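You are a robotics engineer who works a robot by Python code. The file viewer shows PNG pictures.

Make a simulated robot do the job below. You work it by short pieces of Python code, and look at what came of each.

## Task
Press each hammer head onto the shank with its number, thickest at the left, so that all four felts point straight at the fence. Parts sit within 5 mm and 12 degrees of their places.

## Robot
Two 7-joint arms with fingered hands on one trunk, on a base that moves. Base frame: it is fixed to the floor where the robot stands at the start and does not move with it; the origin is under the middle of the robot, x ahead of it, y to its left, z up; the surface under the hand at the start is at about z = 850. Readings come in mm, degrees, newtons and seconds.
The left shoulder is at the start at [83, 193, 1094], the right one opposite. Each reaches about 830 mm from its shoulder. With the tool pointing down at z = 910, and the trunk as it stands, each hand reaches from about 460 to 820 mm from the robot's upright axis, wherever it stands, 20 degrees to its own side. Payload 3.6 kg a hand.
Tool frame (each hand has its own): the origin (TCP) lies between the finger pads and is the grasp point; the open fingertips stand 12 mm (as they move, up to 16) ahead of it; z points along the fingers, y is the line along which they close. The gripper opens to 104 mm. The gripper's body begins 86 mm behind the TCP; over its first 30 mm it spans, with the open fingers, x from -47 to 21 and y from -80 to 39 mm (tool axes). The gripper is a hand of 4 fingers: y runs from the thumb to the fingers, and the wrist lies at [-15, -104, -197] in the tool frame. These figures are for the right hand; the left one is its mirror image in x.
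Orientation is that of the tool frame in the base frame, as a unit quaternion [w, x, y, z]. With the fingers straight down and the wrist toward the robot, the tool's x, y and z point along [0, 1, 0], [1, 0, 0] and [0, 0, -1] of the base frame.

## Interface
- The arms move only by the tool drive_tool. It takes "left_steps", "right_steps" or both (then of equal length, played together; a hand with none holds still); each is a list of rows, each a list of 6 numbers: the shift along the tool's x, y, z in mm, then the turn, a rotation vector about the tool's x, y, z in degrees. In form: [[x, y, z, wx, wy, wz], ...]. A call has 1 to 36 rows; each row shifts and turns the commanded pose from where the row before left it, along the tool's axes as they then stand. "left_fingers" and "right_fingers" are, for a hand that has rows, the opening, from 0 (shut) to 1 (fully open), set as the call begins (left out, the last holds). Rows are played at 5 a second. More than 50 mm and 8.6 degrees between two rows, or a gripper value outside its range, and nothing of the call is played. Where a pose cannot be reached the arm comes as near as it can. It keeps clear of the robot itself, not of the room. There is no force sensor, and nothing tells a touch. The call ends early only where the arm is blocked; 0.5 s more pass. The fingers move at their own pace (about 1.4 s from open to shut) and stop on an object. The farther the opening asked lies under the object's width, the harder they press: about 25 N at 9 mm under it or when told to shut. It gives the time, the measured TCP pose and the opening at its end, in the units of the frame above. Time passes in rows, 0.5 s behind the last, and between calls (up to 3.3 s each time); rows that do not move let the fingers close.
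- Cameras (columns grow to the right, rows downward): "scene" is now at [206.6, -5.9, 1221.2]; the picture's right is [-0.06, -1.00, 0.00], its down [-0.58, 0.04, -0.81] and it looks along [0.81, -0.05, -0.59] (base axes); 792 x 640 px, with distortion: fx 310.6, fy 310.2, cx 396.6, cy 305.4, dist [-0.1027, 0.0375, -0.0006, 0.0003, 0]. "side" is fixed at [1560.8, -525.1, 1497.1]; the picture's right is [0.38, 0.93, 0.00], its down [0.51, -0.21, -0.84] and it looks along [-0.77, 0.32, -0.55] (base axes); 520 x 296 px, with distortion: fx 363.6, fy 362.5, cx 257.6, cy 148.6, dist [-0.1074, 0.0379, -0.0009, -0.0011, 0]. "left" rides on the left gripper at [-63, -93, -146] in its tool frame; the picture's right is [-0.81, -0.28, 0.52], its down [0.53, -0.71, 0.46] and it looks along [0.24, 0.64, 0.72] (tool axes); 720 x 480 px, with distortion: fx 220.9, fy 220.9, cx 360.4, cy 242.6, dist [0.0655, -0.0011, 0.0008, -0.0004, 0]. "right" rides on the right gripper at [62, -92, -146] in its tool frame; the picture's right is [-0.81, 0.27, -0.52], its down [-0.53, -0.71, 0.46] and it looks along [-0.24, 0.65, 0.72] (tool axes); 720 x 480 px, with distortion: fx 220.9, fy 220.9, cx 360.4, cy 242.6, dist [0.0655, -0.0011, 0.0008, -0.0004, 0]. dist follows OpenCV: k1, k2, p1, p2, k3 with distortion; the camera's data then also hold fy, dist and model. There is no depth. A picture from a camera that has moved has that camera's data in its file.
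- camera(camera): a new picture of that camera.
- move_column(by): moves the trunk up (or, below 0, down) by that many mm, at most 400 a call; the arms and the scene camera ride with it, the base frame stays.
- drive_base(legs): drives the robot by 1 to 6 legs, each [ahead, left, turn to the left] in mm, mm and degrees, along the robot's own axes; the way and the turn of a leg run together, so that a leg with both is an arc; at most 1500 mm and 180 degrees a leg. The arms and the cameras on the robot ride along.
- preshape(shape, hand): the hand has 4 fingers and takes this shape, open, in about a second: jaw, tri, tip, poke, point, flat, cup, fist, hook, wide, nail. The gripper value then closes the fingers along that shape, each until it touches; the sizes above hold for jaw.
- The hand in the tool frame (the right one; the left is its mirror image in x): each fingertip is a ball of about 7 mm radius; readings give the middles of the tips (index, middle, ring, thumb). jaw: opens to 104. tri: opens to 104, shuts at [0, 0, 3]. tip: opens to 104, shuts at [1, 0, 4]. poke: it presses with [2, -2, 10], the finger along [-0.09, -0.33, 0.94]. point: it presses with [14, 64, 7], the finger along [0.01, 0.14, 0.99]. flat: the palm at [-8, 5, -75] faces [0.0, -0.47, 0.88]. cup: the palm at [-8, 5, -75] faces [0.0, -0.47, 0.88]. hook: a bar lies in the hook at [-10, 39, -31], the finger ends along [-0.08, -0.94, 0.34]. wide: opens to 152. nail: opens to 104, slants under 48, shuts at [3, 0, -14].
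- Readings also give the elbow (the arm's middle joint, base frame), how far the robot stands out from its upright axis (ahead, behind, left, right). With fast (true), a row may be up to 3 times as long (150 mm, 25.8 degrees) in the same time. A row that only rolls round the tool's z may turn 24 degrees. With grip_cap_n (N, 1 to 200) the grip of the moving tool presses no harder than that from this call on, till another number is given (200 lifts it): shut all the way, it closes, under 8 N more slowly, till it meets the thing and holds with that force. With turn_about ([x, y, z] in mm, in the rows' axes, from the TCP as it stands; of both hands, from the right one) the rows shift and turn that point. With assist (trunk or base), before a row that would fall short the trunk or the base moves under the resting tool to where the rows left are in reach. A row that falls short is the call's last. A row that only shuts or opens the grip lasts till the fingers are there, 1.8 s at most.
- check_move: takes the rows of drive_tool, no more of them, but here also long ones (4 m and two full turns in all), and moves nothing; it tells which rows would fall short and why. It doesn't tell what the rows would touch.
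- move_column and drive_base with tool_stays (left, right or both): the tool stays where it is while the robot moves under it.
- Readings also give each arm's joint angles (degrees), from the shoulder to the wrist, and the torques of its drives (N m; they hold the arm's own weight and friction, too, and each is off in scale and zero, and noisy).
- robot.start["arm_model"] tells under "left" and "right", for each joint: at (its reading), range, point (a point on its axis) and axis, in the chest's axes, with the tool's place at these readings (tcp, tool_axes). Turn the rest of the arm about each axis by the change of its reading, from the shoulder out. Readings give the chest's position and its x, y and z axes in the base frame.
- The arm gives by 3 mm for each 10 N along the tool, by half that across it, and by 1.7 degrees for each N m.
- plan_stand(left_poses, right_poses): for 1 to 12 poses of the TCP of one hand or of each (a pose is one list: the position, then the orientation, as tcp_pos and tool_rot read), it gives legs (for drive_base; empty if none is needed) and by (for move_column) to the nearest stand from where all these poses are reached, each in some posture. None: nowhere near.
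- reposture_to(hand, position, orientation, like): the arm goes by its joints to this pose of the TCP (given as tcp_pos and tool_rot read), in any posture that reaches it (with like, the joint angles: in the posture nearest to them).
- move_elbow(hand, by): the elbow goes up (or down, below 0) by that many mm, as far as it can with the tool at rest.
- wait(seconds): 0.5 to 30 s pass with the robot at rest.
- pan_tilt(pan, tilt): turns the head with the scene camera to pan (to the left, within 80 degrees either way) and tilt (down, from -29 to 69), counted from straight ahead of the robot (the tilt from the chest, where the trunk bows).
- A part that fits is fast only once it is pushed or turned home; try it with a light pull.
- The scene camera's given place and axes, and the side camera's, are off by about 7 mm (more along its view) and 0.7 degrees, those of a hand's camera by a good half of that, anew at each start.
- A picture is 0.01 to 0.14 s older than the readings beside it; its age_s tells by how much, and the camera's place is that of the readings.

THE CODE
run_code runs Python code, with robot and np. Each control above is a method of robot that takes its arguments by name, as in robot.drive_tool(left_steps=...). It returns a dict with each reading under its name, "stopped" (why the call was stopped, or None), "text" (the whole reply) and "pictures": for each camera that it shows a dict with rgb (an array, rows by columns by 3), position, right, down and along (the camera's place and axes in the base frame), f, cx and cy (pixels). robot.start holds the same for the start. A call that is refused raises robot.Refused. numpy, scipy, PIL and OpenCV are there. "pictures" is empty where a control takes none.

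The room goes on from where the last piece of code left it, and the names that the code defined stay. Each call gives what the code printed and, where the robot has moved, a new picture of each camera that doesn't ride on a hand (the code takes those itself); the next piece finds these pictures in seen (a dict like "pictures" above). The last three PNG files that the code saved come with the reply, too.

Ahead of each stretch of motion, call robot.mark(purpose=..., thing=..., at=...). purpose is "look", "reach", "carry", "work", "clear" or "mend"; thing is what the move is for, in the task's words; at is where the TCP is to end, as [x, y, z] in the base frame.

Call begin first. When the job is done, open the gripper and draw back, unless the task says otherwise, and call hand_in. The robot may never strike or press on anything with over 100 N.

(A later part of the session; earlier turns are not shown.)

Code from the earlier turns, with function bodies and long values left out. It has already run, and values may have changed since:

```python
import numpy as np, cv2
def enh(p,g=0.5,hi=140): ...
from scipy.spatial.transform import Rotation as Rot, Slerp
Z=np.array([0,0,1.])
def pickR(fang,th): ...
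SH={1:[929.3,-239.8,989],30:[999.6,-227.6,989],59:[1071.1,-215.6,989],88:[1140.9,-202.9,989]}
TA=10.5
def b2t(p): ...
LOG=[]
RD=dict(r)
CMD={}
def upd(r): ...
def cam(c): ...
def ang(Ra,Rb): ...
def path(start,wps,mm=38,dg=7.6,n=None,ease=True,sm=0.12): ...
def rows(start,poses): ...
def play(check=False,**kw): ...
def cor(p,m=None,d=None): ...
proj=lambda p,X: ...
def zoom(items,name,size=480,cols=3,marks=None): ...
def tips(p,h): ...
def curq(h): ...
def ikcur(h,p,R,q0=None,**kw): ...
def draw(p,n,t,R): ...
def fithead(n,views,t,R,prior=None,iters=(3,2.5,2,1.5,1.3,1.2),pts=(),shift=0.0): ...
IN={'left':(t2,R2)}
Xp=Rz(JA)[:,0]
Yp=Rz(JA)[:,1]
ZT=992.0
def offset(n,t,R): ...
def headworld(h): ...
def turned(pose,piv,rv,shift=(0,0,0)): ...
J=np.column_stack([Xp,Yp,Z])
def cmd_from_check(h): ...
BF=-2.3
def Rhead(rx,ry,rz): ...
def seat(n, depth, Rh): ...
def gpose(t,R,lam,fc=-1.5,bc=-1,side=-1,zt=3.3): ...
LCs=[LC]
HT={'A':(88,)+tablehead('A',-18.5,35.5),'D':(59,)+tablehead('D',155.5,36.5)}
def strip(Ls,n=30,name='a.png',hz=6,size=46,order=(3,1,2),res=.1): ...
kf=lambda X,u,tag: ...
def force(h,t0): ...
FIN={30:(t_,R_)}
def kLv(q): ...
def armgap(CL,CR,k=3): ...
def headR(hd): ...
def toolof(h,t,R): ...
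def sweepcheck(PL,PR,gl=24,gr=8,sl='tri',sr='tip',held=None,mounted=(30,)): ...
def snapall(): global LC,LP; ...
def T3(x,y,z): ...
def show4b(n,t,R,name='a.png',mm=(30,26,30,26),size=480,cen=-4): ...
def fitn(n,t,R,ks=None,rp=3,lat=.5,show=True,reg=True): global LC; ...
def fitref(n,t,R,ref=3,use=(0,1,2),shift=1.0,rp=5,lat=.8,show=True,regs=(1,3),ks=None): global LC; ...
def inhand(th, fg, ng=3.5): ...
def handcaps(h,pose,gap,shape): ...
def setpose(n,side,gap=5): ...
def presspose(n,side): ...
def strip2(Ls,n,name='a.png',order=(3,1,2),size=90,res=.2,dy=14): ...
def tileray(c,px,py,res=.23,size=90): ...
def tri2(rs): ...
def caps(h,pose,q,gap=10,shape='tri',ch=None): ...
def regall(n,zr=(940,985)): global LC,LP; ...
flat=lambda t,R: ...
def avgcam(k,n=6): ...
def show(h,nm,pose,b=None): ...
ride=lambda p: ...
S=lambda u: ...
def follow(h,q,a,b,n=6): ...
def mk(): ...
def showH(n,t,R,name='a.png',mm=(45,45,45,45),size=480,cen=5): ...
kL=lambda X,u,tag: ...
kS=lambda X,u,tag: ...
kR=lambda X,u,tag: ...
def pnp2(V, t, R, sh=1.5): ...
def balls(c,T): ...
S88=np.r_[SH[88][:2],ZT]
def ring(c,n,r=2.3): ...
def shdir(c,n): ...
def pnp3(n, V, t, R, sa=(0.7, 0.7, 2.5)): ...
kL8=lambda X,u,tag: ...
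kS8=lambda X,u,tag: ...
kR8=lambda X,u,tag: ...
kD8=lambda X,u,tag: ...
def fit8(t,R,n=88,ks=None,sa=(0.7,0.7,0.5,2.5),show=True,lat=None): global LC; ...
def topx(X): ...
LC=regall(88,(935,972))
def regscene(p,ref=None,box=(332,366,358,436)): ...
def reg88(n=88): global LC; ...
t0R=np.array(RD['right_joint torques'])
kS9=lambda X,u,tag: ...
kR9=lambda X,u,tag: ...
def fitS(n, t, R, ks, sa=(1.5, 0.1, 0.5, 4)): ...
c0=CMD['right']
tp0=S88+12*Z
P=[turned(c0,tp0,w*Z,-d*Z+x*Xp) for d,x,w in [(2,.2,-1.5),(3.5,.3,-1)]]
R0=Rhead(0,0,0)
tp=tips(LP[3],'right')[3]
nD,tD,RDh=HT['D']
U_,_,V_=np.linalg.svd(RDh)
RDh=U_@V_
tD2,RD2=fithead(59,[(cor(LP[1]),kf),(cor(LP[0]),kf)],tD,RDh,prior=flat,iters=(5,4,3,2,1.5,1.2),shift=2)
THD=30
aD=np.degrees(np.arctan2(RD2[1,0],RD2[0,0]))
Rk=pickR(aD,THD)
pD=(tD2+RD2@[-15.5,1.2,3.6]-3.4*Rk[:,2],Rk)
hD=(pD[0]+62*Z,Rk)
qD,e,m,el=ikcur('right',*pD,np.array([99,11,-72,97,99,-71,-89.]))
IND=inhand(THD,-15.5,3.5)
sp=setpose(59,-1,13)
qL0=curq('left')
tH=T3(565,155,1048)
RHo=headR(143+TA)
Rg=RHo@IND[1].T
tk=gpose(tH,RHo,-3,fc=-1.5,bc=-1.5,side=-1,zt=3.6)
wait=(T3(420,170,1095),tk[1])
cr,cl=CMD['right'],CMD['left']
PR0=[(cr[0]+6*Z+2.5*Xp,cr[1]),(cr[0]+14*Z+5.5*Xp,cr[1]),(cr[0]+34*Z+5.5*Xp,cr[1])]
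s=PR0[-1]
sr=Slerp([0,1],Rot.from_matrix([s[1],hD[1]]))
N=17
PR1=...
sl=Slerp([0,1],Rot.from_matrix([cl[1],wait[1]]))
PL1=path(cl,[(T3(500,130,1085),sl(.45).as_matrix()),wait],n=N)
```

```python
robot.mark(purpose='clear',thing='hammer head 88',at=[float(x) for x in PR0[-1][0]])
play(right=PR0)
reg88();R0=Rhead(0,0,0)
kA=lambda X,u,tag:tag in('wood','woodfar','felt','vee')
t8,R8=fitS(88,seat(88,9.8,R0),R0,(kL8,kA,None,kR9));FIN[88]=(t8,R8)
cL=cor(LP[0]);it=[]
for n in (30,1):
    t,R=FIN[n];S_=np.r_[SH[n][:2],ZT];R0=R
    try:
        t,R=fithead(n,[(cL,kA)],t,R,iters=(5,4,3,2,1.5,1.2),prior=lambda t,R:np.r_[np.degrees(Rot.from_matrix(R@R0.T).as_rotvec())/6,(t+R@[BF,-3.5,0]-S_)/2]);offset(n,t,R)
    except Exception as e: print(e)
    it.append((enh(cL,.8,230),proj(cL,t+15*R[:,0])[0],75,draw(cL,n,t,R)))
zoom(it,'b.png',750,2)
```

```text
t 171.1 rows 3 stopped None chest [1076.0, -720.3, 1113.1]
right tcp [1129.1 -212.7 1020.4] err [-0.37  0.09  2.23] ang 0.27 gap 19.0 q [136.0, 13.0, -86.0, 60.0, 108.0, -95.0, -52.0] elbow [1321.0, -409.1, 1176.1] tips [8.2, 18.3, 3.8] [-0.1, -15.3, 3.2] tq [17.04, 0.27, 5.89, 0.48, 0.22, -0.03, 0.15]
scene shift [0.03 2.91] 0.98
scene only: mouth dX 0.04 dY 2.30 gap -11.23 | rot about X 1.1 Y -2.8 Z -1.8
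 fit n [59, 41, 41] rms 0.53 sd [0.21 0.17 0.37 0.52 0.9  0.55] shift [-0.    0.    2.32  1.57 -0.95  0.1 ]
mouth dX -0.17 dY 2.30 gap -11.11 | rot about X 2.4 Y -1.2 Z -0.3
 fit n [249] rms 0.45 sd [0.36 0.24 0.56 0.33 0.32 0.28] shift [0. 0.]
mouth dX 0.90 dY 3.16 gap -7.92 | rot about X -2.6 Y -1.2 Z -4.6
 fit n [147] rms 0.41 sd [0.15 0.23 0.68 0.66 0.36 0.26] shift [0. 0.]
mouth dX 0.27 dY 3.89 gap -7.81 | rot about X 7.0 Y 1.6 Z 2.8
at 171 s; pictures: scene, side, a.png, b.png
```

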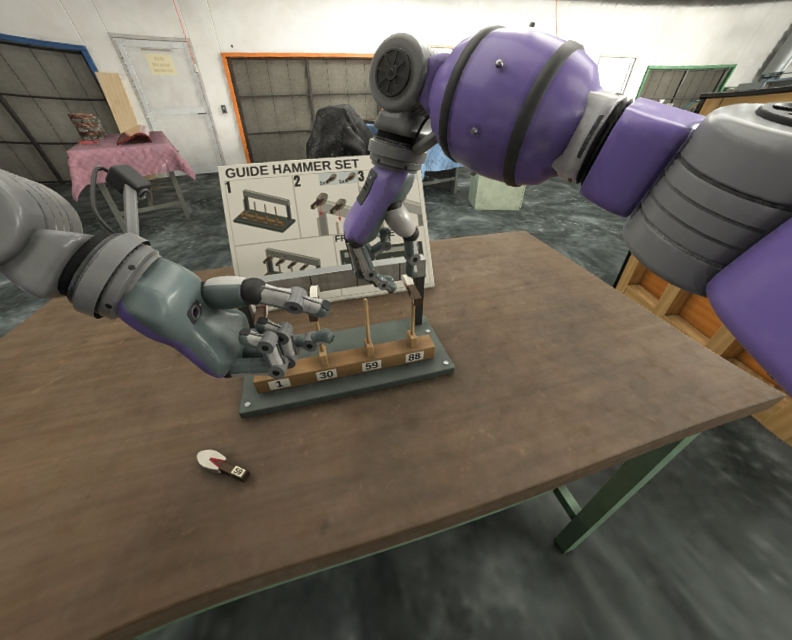

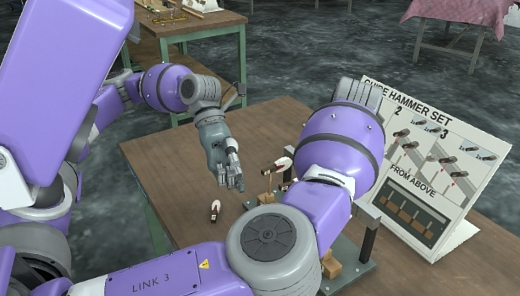

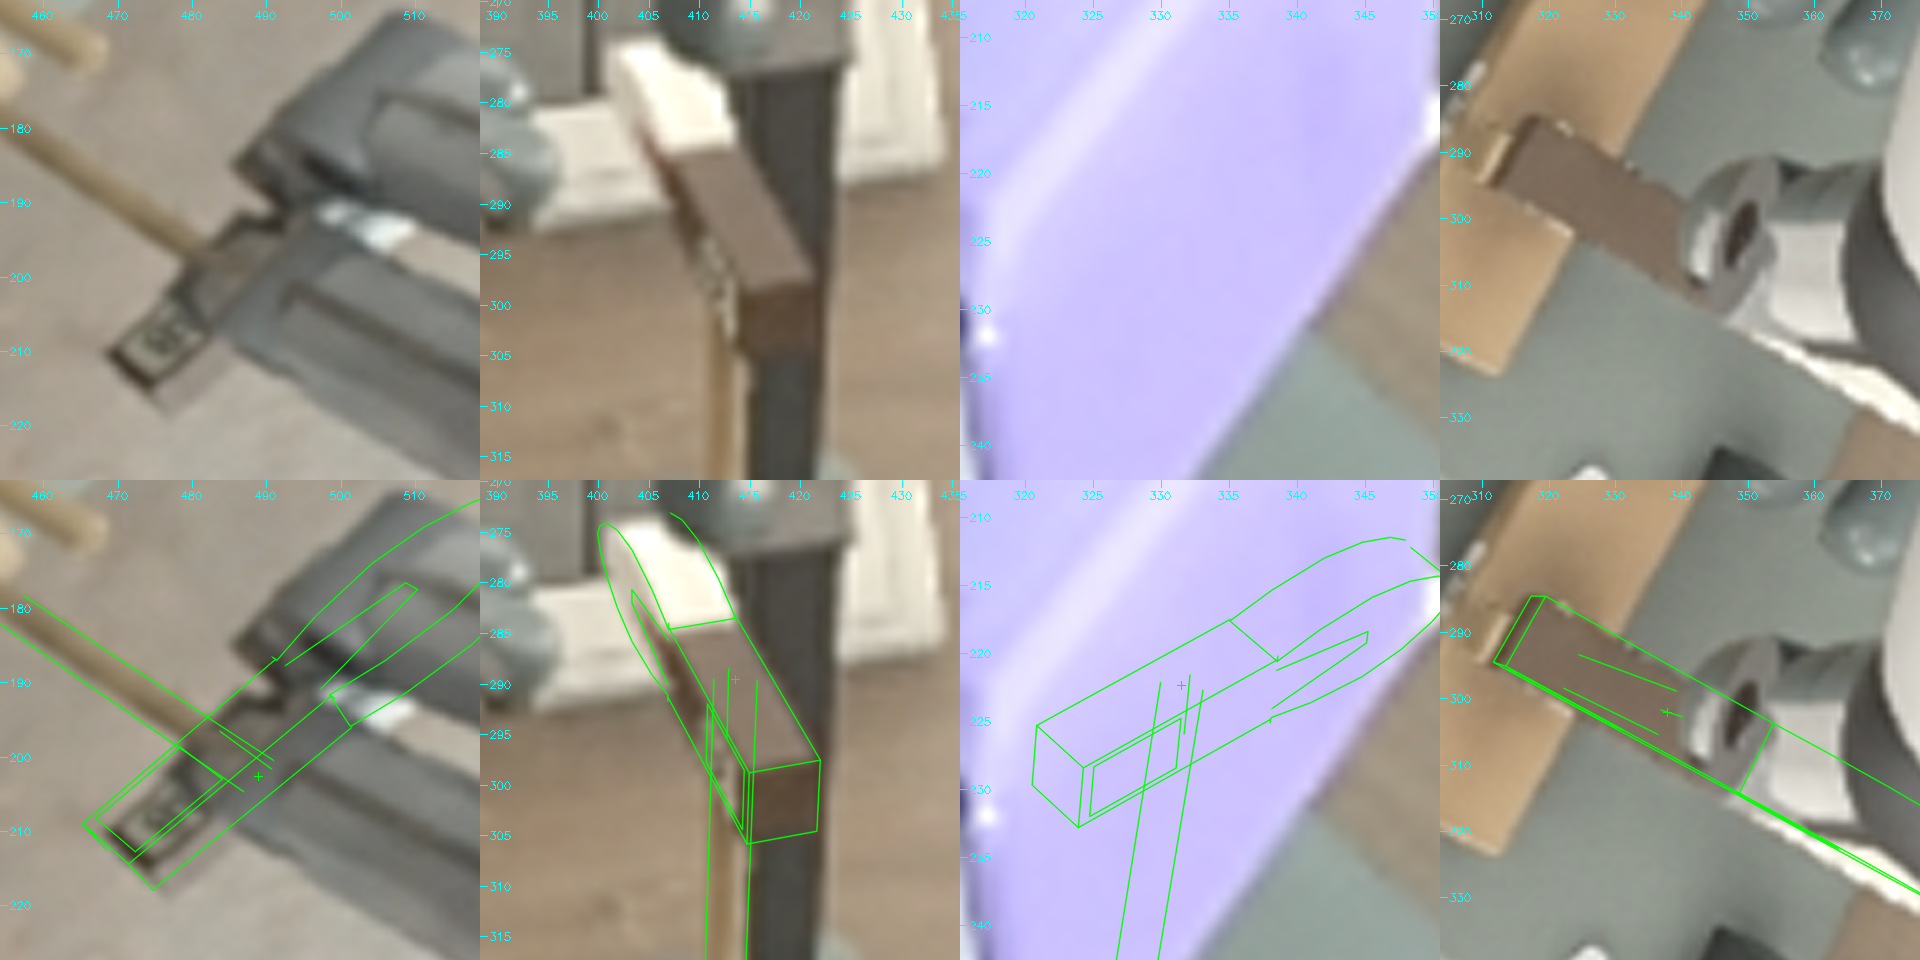

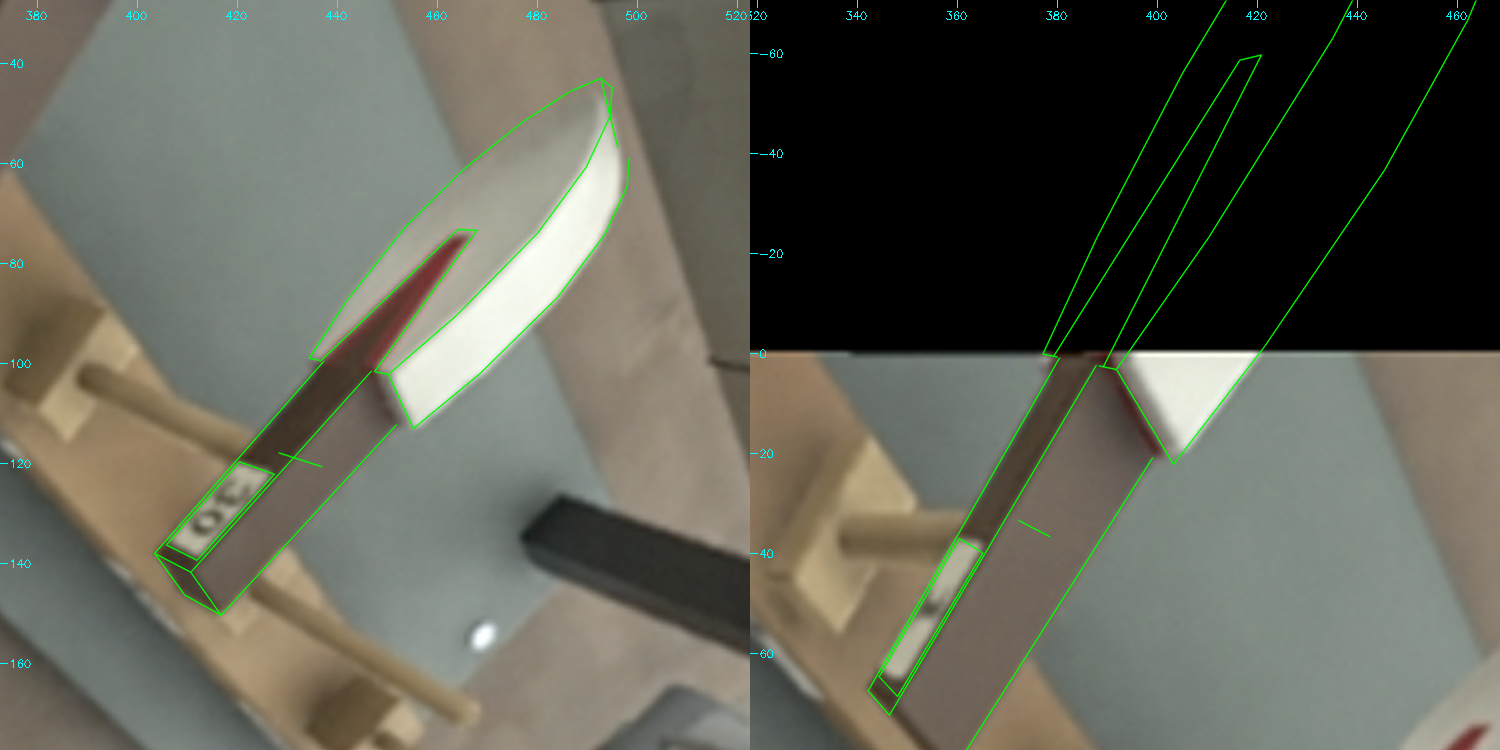

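```python
robot.mark(purpose='reach',thing='hammer head 59',at=[float(x) for x in pD[0]])
play(left=PL1,right=PR1)
upd(robot.preshape(shape='tip',hand='right'));upd(robot.preshape(shape='tri',hand='left'))
for h in('left','right'): CMD[h]=cmd_from_check(h);print(h,CMD[h][0].round(1),RD[h+'_tcp_pos'])
snapall()
tD3,RD3=fithead(59,[(LC[3],lambda X,u,tag: tag in('felt','vee') and X[0]>14)],tD2,RD2,prior=flat,iters=(5,4,3,2,1.5,1.2));print(tD3,np.degrees(np.arctan2(RD3[1,0],RD3[0,0])))
it=[(enh(LC[k],.8,230),proj(LC[k],tD3+12*RD3[:,0])[0],r_) for k,r_ in((3,55),(1,40),(0,40))]
zoom(it+[(a,b,c,draw(a,59,tD3,RD3)) for a,b,c in it],'a.png',600,3)
```

```text
t 174.8 rows 17 stopped None chest [1076.5, -720.5, 1109.4]
left tcp [ 819.5 -329.7 1095.6] err [-0.19  0.31  0.6 ] ang 0.31 gap 19.1 q [128.0, 75.0, -56.0, 116.0, 99.0, -88.0, 20.0] elbow [595.5, -586.5, 1124.4] tips [0.0, 16.9, 3.4] [-0.3, -18.7, 3.9] tq [6.52, -1.58, 3.76, -1.19, 0.07, 1.1, -0.17]
right tcp [ 914.3 -388.2  925.5] err [-0.27 -0.64  2.04] ang 0.33 gap 20.2 q [111.0, 10.0, -75.0, 95.0, 110.0, -69.0, -87.0] elbow [1309.2, -405.7, 1037.0] tips [8.2, 18.3, 3.8] [0.0, -18.3, 2.6] tq [13.68, -0.43, 7.45, 2.32, 0.48, 0.4, 0.15]
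left [ 820.9 -329.  1096.1] [819.9, -330.0, 1095.6]
right [ 914.5 -386.8  925.9] [914.6, -388.1, 925.8]
 fit n [56] rms 0.33 sd [0.3  0.32 0.1  0.1  0.1  0.66] shift [ 0. -0.]
[ 901.2  -379.93  854.9 ] 155.10030495621712
at 177 s; pictures: scene, side, a.png
```

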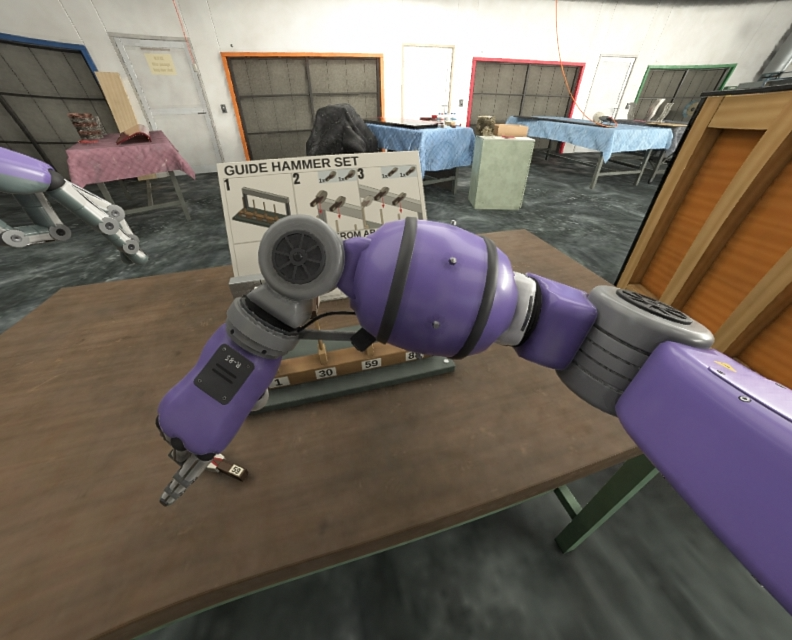

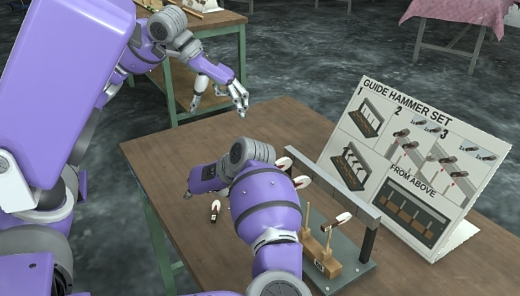

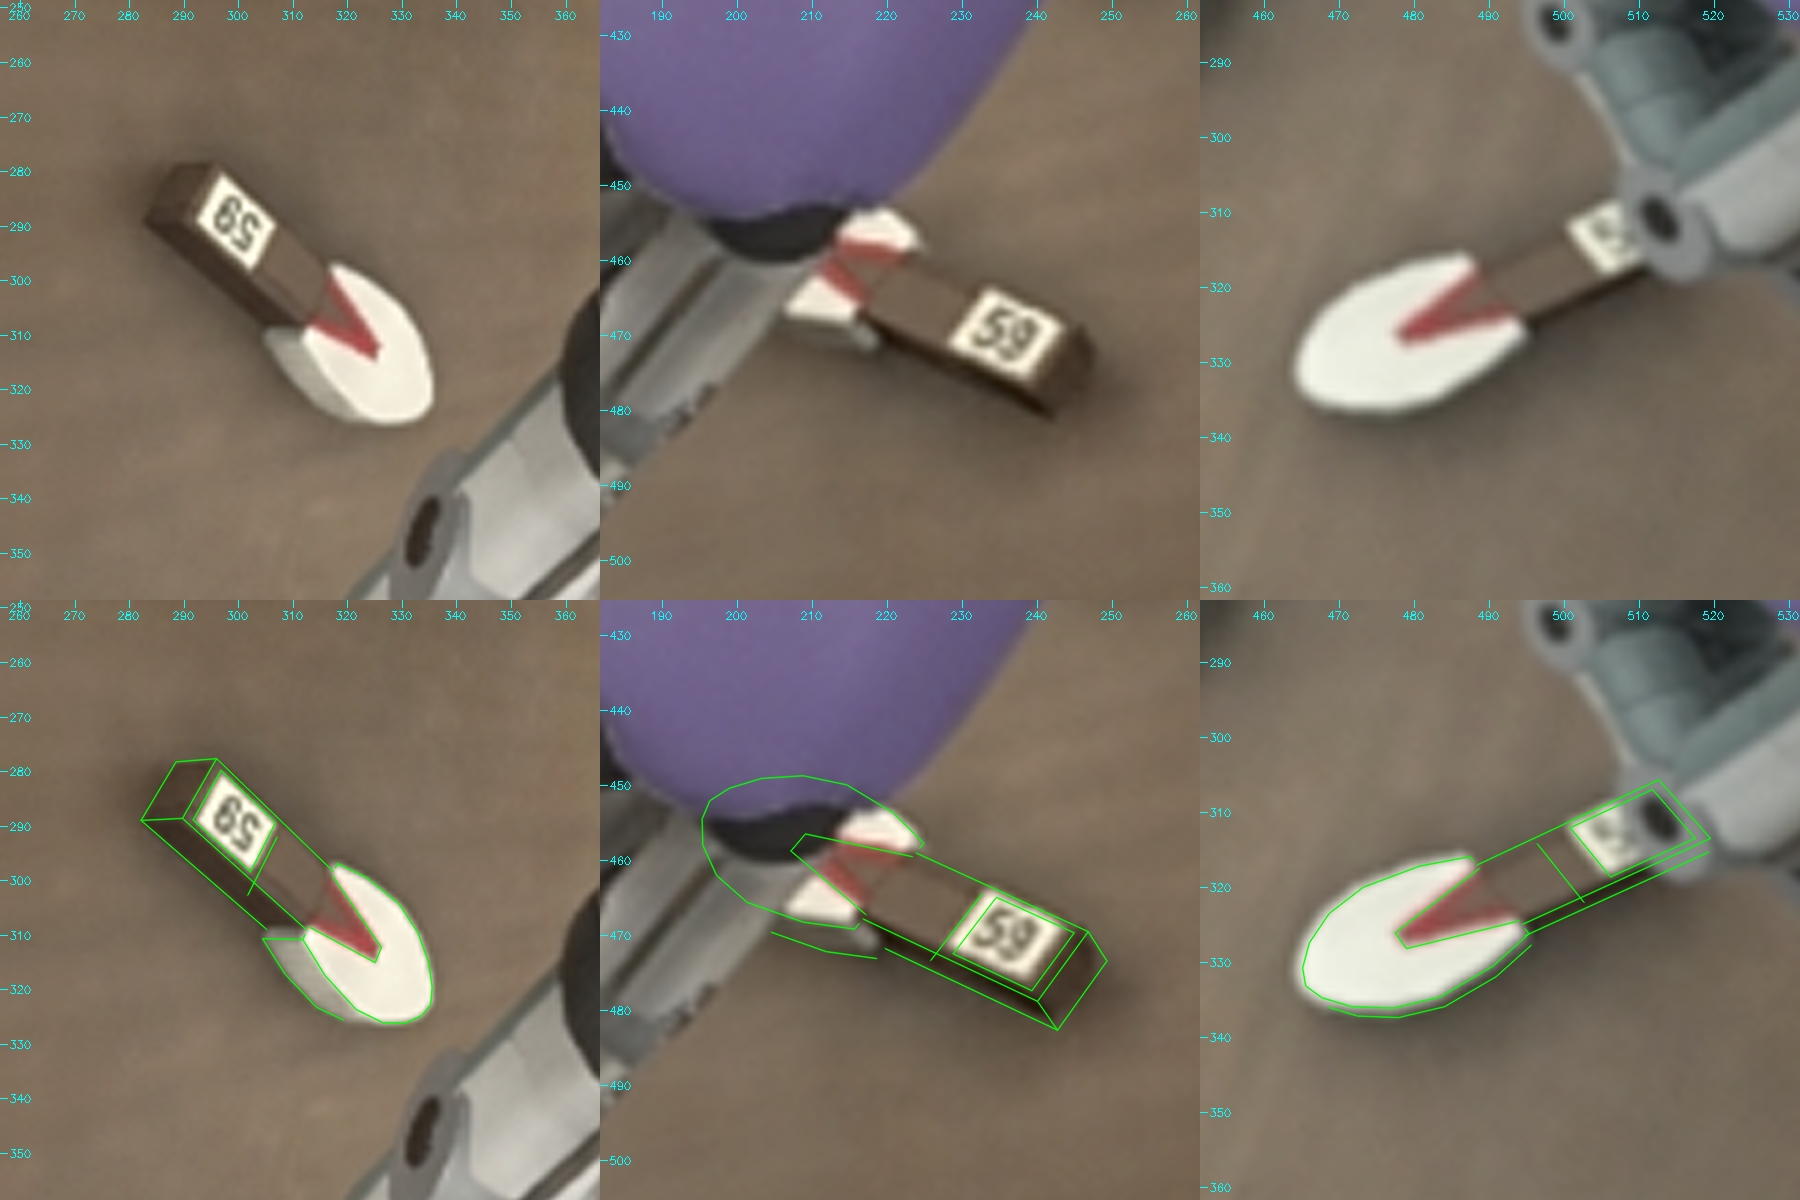

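```python
tD4=(tD3*.65+tD2*.35);Rk=pickR(155.0,THD)
pD=(tD4+RD3@[-15.5,1.2,3.6]-3.4*Rk[:,2],Rk);print(pD[0])
P=path(CMD['right'],[(pD[0]+0.5*Z,Rk)],n=5)
robot.mark(purpose='reach',thing='hammer head 59',at=[float(x) for x in pD[0]])
play(right=P,right_fingers=0.32)
snapall();c=LC[3]
tD5,RD5=fithead(59,[(c,lambda X,u,tag: (tag in('felt','vee') and 14<X[0]<30) or (tag in('wood','woodfar','label') and X[0]<-2))],tD4,RD3,prior=flat,iters=(4,3,2,1.5,1.2));print(tD5,((tips(c,'right')-tD5)@RD5).round(1),((tips(c,'right')-tD4)@RD3).round(1))
T=tips(c,'right')[[0,3]]
it=[(enh(LC[k],.8,230),proj(LC[k],tD4-5*RD3[:,0])[0],r_) for k,r_ in((3,55),(1,35),(2,20))]
zoom(it+[(a,b,c_,draw(a,59,tD4,RD3)+balls(a,T)) for a,b,c_ in it],'a.png',600,3)
```

```text
[ 915.72 -387.97  861.45]
t 178.4 rows 5 stopped None chest [1077.2, -719.6, 1106.7]
right tcp [ 916.4 -388.2  862. ] err [ 0.68 -0.23  0.05] ang 0.53 gap 33.0 q [105.0, 12.0, -79.0, 95.0, 106.0, -64.0, -91.0] elbow [1312.7, -411.4, 1004.8] tips [-0.2, 19.6, 2.8] [0.0, -21.0, 1.9] tq [12.99, -1.08, 6.94, 2.91, 0.38, 0.4, 0.15]
 fit n [73] rms 0.55 sd [0.25 0.16 0.1  0.1  0.1  0.51] shift [-0.  0.]
[ 902.27 -379.35  854.89] [[-14.1  22.1   4.9]
 [-33.   -0.7  53.6]
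 [-22.9  -4.1  68.1]
 [-16.3 -18.4   5.4]] [[-16.2  20.7   4.9]
 [-34.3  -2.7  53.6]
 [-24.1  -5.8  68.1]
 [-17.1 -19.9   5.4]]
at 178 s; pictures: scene, side, a.png
```

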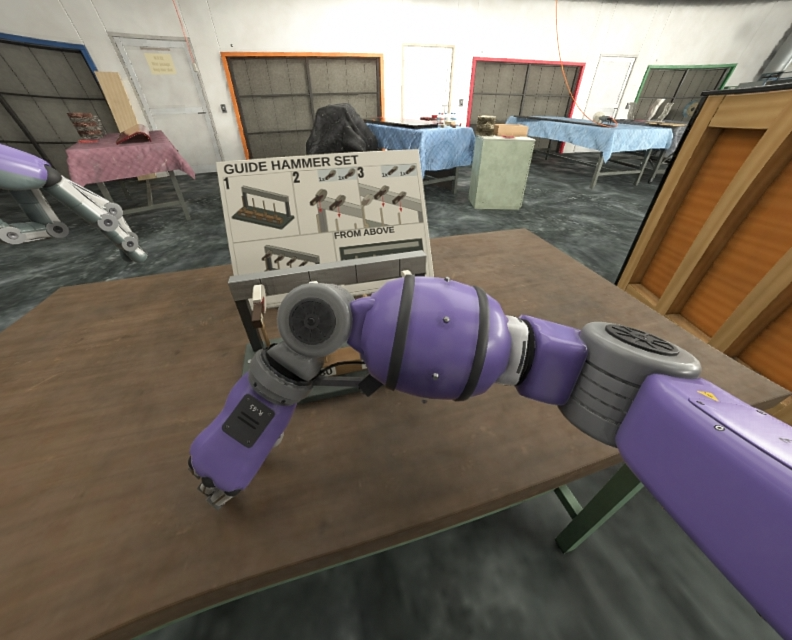

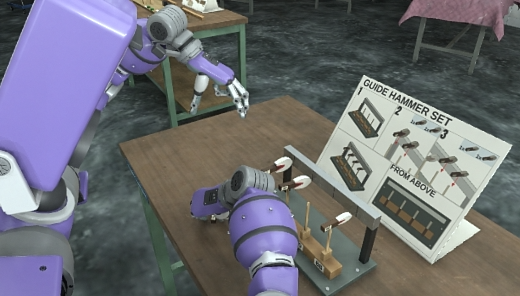

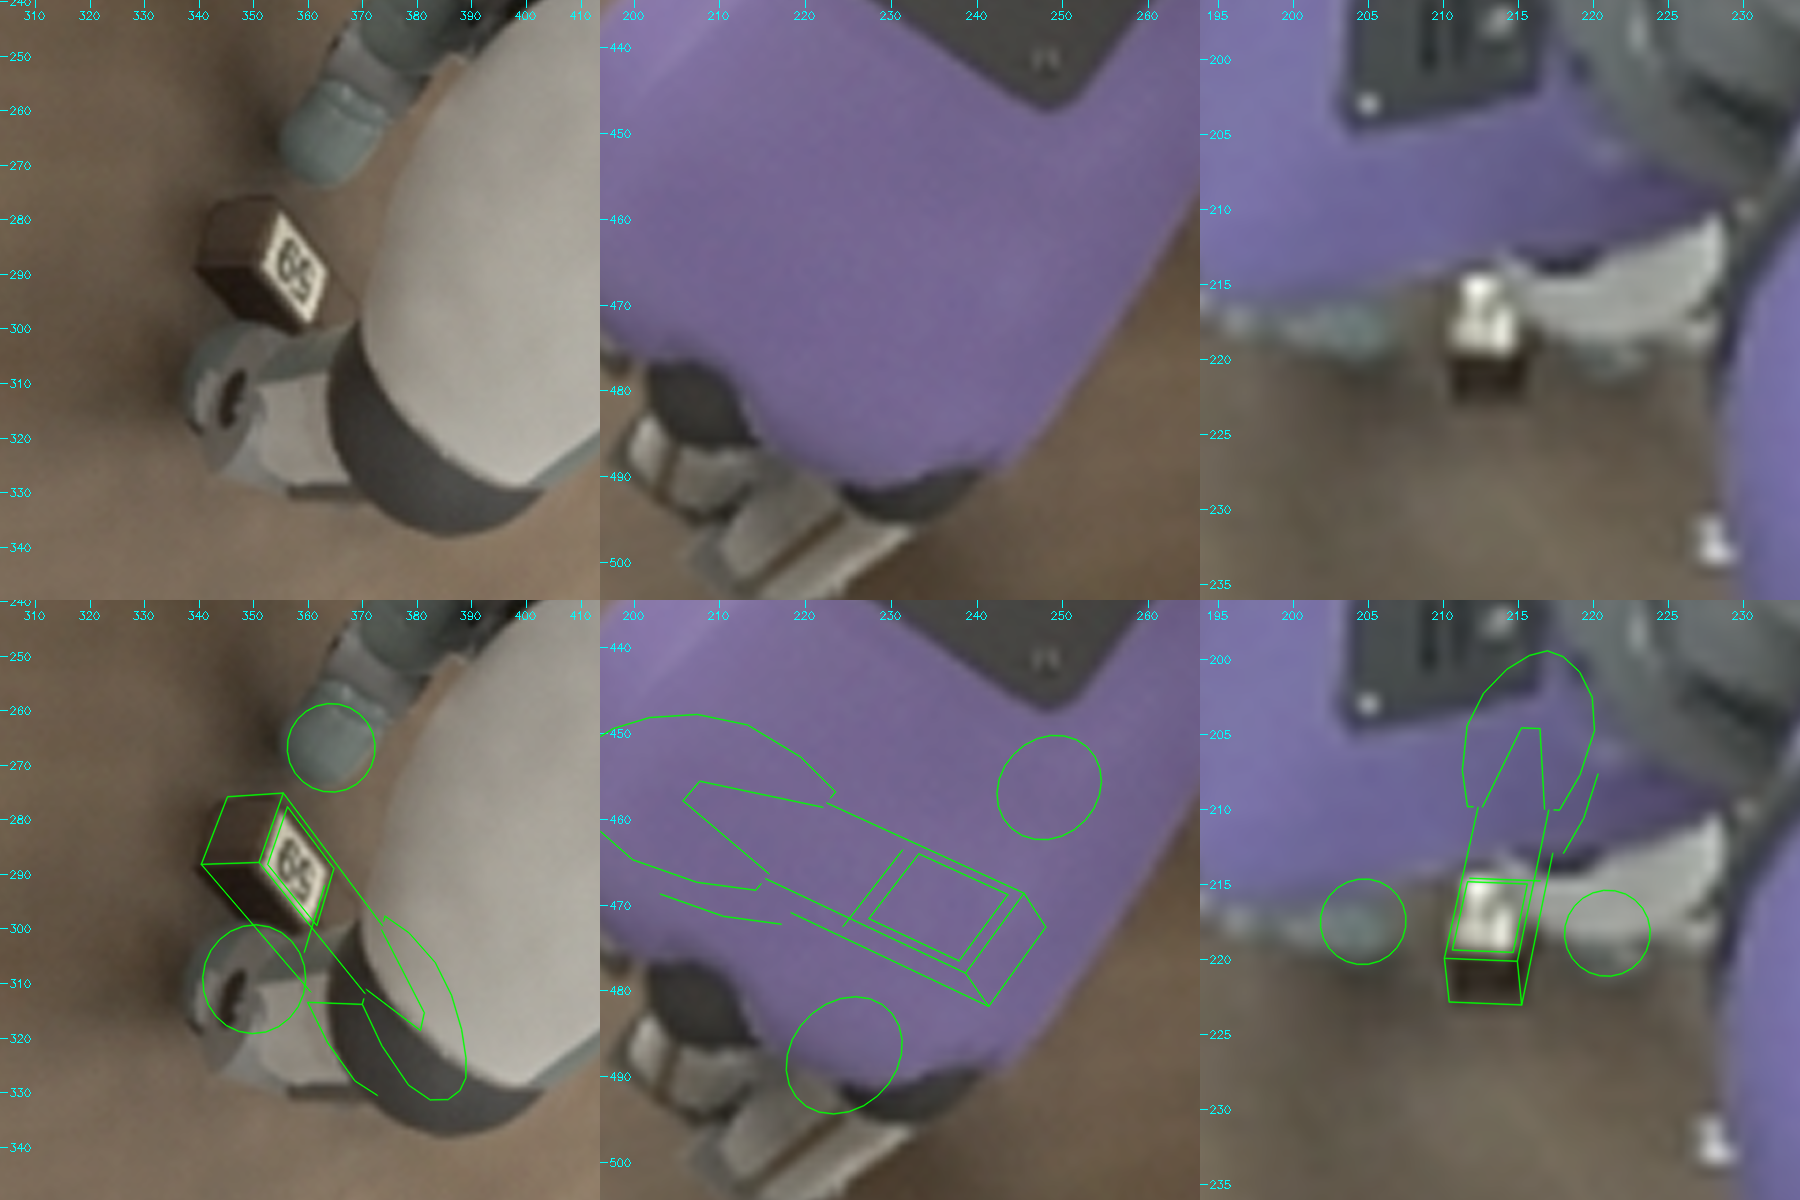

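```python
c0=CMD['right'];g=(c0[0]-1.3*Z+RD3@[.5,0,0],c0[1])
play(right=[g,g,g],right_fingers=0.0)
print(RD['right_fingertips'])
c=cor(cam('right'));zoom([(enh(c,.8,230),(360,295),55)],'a.png',600,1)
IN['right']=(np.array([-10.8,-1.1,13.5]),np.array([[-0.86,-0.01,-0.5],[-0.04,1.,0.07],[0.5,0.08,-0.86]]));U_,_,V_=np.linalg.svd(IN['right'][1]);IN['right']=(IN['right'][0],U_@V_)
gR=toolof('right',tH,RHo);tk=gpose(tH,RHo,-3,fc=-1.5,bc=-1.5,side=-1,zt=3.6);pre=(tk[0]+27*Z+6*RHo[:,0],tk[1])
sr=Slerp([0,1],Rot.from_matrix([g[1],gR[1]]))
PR=[(g[0]+d*Z,g[1]) for d in (4,14)]
PR+=path(PR[-1],[(g[0]+60*Z-12*Yp,sr(.15).as_matrix()),(gR[0]-22*Z-30*Yp-8*Xp,sr(.8).as_matrix()),gR],n=13,ease=False)
PR+=[gR]
cl=CMD['left'];PL=[cl]*6+path(cl,[(pre[0]+18*Z-35*Xp+10*Yp,pre[1]),pre],n=10)
print([round(np.linalg.norm(r_[3:]),1) for r_ in rows(g,PR)],[round(np.linalg.norm(r_[:3])) for r_ in rows(g,PR)])
sweepcheck(PL,PR,gl=25,gr=12,sl='tri',sr='tip',held=('right',59),mounted=(1,30,88))
play(left=PL,right=PR,check=True)
```

```text
t 179.5 rows 3 stopped None chest [1077.2, -720.0, 1106.7]
right tcp [ 914.6 -388.   862.3] err [-0.66 -0.24  1.65] ang 0.77 gap 8.4 q [105.0, 12.0, -79.0, 95.0, 106.0, -64.0, -92.0] elbow [1312.7, -411.4, 1004.8] tips [0.7, 14.5, 5.2] [0.3, -13.0, 3.3] tq [12.1, 0.01, 5.41, 1.56, -0.35, -0.1, 0.11]
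[[0.7, 14.5, 5.2], [-8.6, -3.6, -47.1], [-25.5, -6.7, -55.8], [0.3, -13.0, 3.3]]
[np.float64(0.0), np.float64(0.0), np.float64(6.6), np.float64(6.6), np.float64(6.6), np.float64(6.6), np.float64(6.6), np.float64(6.6), np.float64(6.6), np.float64(6.6), np.float64(6.6), np.float64(6.6), np.float64(6.6), np.float64(6.6), np.float64(6.6), np.float64(0.0)] [4, 10, 24, 19, 17, 15, 15, 15, 15, 15, 15, 14, 14, 14, 15, 0]
L[ 821. -329. 1096.] R[ 915. -388.  865.] e0/0 m25/33 arms [(150, 'f0c', 'wrist')] env [(143, 'f0c', '1wood')] [(42, 'wrist', '30wood')] head [(225, 'f0c', 'felt')] [(123, 's1', 'feltU')]
L[ 821. -329. 1096.] R[ 915. -388.  875.] e0/0 m25/32 arms [(147, 'f0c', 'neck')] env [(143, 'f0c', '1wood')] [(48, 'wrist', '30wood')] head [(215, 'f0c', 'felt')] [(121, 's1', 'feltU')]
L[ 821. -329. 1096.] R[ 916. -394.  898.] e0/0 m24/32 arms [(135, 'f0c', 'neck')] env [(143, 'f0c', '1wood')] [(88, 'wrist', '30wood')] head [(193, 'thumb', 'felt')] [(125, 's1', 'feltU')]
L[ 821. -329. 1096.] R[ 920. -395.  917.] e0/0 m24/31 arms [(132, 'f0c', 'neck')] env [(143, 'f0c', '1wood')] [(101, 'thenar', '1wood')] head [(176, 'f0c', 'felt')] [(124, 's1', 'feltU')]
L[ 821. -329. 1096.] R[ 925. -394.  933.] e0/0 m24/31 arms [(132, 'f0c', 'neck')] env [(143, 'f0c', '1wood')] [(105, 'thenar', '1wood')] head [(161, 'f0c', 'felt')] [(117, '1wood', 'feltU')]
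L[ 821. -329. 1096.] R[ 931. -390.  946.] e0/0 m24/30 arms [(136, 'f0c', 'neck')] env [(143, 'f0c', '1wood')] [(104, 'thumb', '1wood')] head [(149, 'f0c', 'felt')] [(105, '1wood', 'feltU')]
L[ 830. -328. 1096.] R[ 938. -386.  959.] e0/0 m24/30 arms [(121, 'cam', 'wrist')] env [(137, 'f0c', '1wood')] [(97, 'thumb', '1wood')] head [(135, 'f0c', 'felt')] [(94, '1wood', 'feltU')]
L[ 846. -325. 1097.] R[ 945. -382.  971.] e0/0 m24/29 arms [(100, 'cam', 'wrist')] env [(126, 'f0c', '1wood')] [(91, 'thumb', '1wood')] head [(121, 'f0c', 'felt')] [(84, '1wood', 'feltU')]
L[ 862. -323. 1097.] R[ 951. -377.  984.] e0/0 m25/28 arms [(82, 'cam', 'wrist')] env [(117, 'f0c', '1wood')] [(87, 'thumb', '1wood')] head [(106, 'f0c', 'feltU')] [(75, '1wood', 'feltU')]
L[ 878. -320. 1097.] R[ 958. -373.  996.] e0/0 m25/27 arms [(68, 'cam', 'wrist')] env [(109, 'f0c', '1wood')] [(86, 'thumb', '1wood')] head [(91, 'f0c', 'feltU')] [(69, '1wood', 'feltU')]
L[ 894. -318. 1097.] R[ 965. -368. 1008.] e0/0 m25/26 arms [(61, 'cam', 'wrist')] env [(103, 'f0c', '1wood')] [(87, 'thumb', '1wood')] head [(77, 'f0c', 'feltU')] [(65, '1wood', 'felt')]
L[ 910. -315. 1098.] R[ 970. -362. 1020.] e0/0 m25/25 arms [(57, 'cam', 'wrist')] env [(99, 'f0c', '1wood')] [(88, 'f0c', '1wood')] head [(62, 'thumb', 'feltU')] [(61, '1wood', 'felt')]
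L[ 925. -314. 1096.] R[ 974. -353. 1030.] e0/0 m25/22 arms [(55, 'cam', 'wrist')] env [(94, 'f1c', '1wood')] [(83, 'f0c', '1wood')] head [(47, 'thumb', 'feltU')] [(58, '1wood', 'felt')]
L[ 940. -314. 1090.] R[ 976. -343. 1040.] e0/0 m25/20 arms [(39, 'f0c', 'thumb')] env [(87, 'f1c', '1wood')] [(77, 'f0c', '1wood')] head [(33, 'thumb', 'feltU')] [(55, '1wood', 'feltD')]
L[ 954. -316. 1083.] R[ 977. -331. 1048.] e0/0 m23/18 arms [(17, 'f0c', 'thumb')] env [(81, 'f1c', '1wood')] [(71, 'f0c', '1wood')] head [(17, 'f1c', 'feltU')] [(54, '1wood', 'feltD')]
L[ 961. -316. 1080.] R[ 977. -331. 1048.] e0/0 m23/18 arms [(12, 'thumb', 'thumb')] env [(79, 'f1c', '1wood')] [(71, 'f0c', '1wood')] head [(16, 'f1c', 'feltU')] [(54, '1wood', 'feltD')]
every row is in reach
left fingertips at the last pose, as now bent (base frame): [[995.0, -268.0, 1077.0], [979.0, -260.0, 1075.0], [932.0, -311.0, 1134.0], [933.0, -371.0, 1077.0]]
right fingertips at the last pose, as now bent (base frame): [[977.0, -328.0, 1034.0], [971.0, -378.0, 1055.0], [956.0, -388.0, 1059.0], [977.0, -327.0, 1060.0]]
at 180 s; pictures: scene, side, a.png
```

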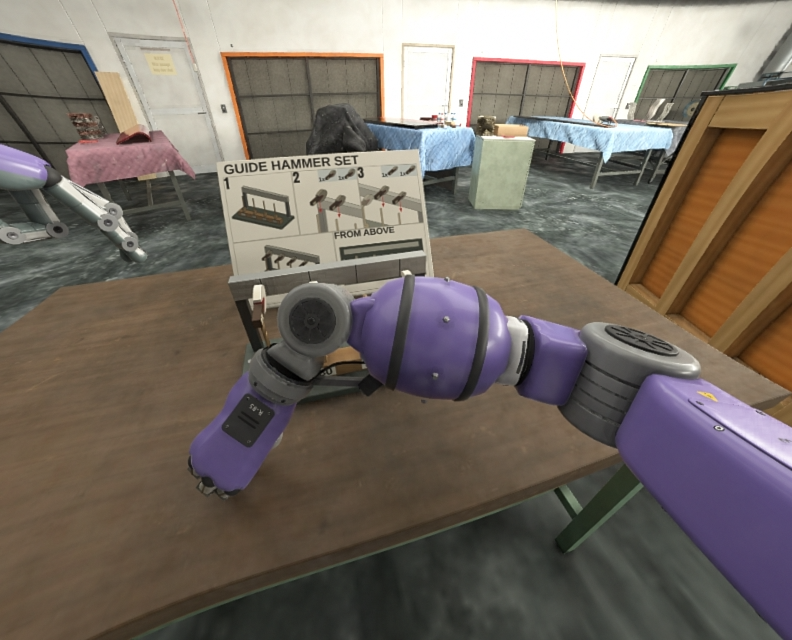

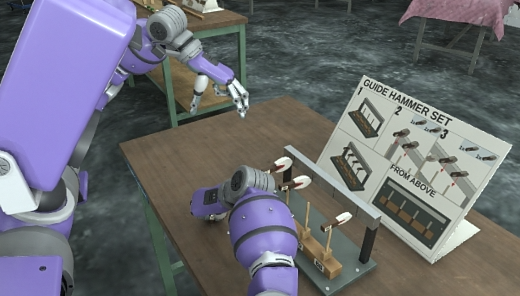

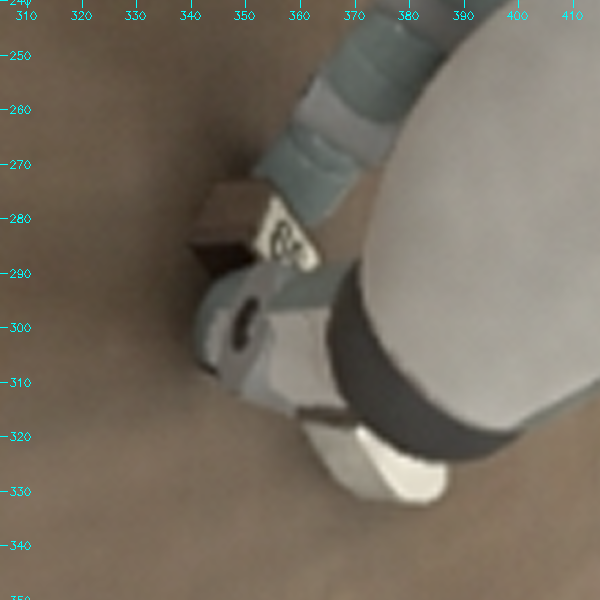

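```python
c=cor(cam('right'));print(c['rd']['right_fingertips'],c['rd']['right_finger_gap'],c['rd']['time'])
print(type(LOG),len(LOG))
prev=None
for e in LOG:
    rd=e if 'right_finger_gap' in e else e.get('rd',{})
    if rd.get('right_shape')=='tip' and rd.get('right_tcp_pos',[0,0,2000])[2]<900:
        s_=(rd['time'],rd['right_tcp_pos'][2],rd['right_finger_gap'],rd['right_fingertips'][0],rd['right_fingertips'][3])
        if s_[1:]!=prev: print(s_);prev=s_[1:]
zoom([(enh(c,.8,230),(360,295),55)],'a.png',600,1)
```

```text
[[0.7, 14.5, 5.2], [-8.6, -3.6, -47.1], [-25.5, -6.7, -55.8], [0.3, -13.0, 3.3]] 8.4 179.5
<class 'list'> 358
(23.6, 884.9, 33.8, [0.3, 21.9, 4.2], [-1.1, -24.7, 2.5])
(24.8, 862.7, 30.1, [0.1, 23.3, 3.1], [-0.3, -24.8, 3.1])
(25.9, 863.0, 3.1, [0.5, 12.2, 5.0], [-0.4, -12.3, 3.3])
(27.0, 890.6, 9.5, [2.4, 10.0, 4.4], [0.5, -11.4, 2.2])
(178.4, 862.0, 33.0, [-0.2, 19.6, 2.8], [0.0, -21.0, 1.9])
(179.5, 862.3, 8.4, [0.7, 14.5, 5.2], [0.3, -13.0, 3.3])
at 180 s; pictures: a.png
```

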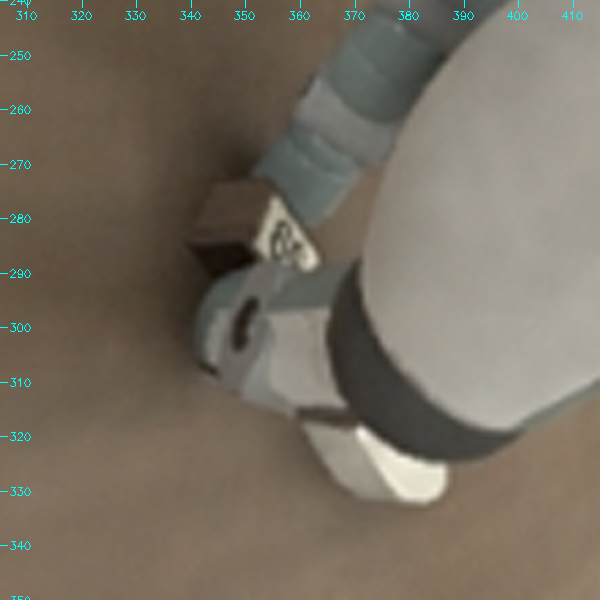

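```python
robot.mark(purpose='carry',thing='hammer head 59',at=[float(x) for x in gR[0]])
play(right=[(g[0]+d*Z,g[1]) for d in (1.5,7,20)])
ft=np.array(RD['right_fingertips']);sep=np.linalg.norm(ft[0]-ft[3]);print(ft,sep)
c2=cor(cam('right'));zoom([(enh(c,.8,230),(360,295),55),(enh(c2,.8,230),(360,295),55)],'b.png',600,2)
if 19<sep<26.5:
    s=CMD['right']
    PR=path(s,[(g[0]+60*Z-12*Yp,sr(.15).as_matrix()),(gR[0]-22*Z-30*Yp-8*Xp,sr(.8).as_matrix()),gR],n=13)+[gR]
    PL=[cl]*4+path(cl,[(pre[0]+18*Z-35*Xp+10*Yp,pre[1]),pre],n=10)
    play(left=PL,right=PR,left_fingers=0.24)
    snapall();t,R=headworld('right');print(RD['left_fingertips'],RD['right_fingertips'])
    showH(59,t,R)
```

```text
t 180.7 rows 3 stopped None chest [1077.2, -719.5, 1106.6]
right tcp [ 914.7 -388.   880.9] err [-0.56 -0.24  0.25] ang 0.58 gap 4.2 q [106.0, 11.0, -78.0, 96.0, 107.0, -66.0, -90.0] elbow [1313.0, -411.5, 1017.3] tips [0.7, 10.4, 4.4] [0.4, -10.4, 2.4] tq [13.38, -1.66, 7.05, 2.48, 0.47, 0.39, 0.1]
[[  0.7  10.4   4.4]
 [ -7.4  -3.4 -55.8]
 [-25.1  -6.  -64. ]
 [  0.4 -10.4   2.4]] 20.89808603676423
t 183.9 rows 14 stopped None chest [1077.2, -719.4, 1106.6]
left tcp [ 959.9 -317.8 1078.6] err [-0.9  -1.56 -1.5 ] ang 0.24 gap 23.6 q [132.0, 55.0, -64.0, 121.0, 89.0, -87.0, 44.0] elbow [649.6, -489.9, 1143.3] tips [-7.9, 19.0, 3.8] [-0.1, -20.8, 3.5] tq [9.6, -2.01, 4.1, -1.82, -0.17, 0.92, -0.12]
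right tcp [ 978.4 -330.7 1048.4] err [1.76 0.46 0.36] ang 0.27 gap 4.8 q [151.0, -2.0, -94.0, 118.0, 68.0, -93.0, -64.0] elbow [1242.7, -432.4, 1239.3] tips [1.9, 10.4, 5.6] [0.5, -11.9, 3.0] tq [10.78, 3.38, 6.15, -1.29, -0.69, -0.42, 0.06]
[[-7.9, 19.0, 3.8], [8.8, 18.6, 3.2], [25.1, -7.2, -54.6], [-0.1, -20.8, 3.5]] [[1.9, 10.4, 5.6], [-7.6, -2.2, -58.4], [-25.1, -3.6, -66.1], [0.5, -11.9, 3.0]]
at 184 s; pictures: scene, side, b.png, a.png
```

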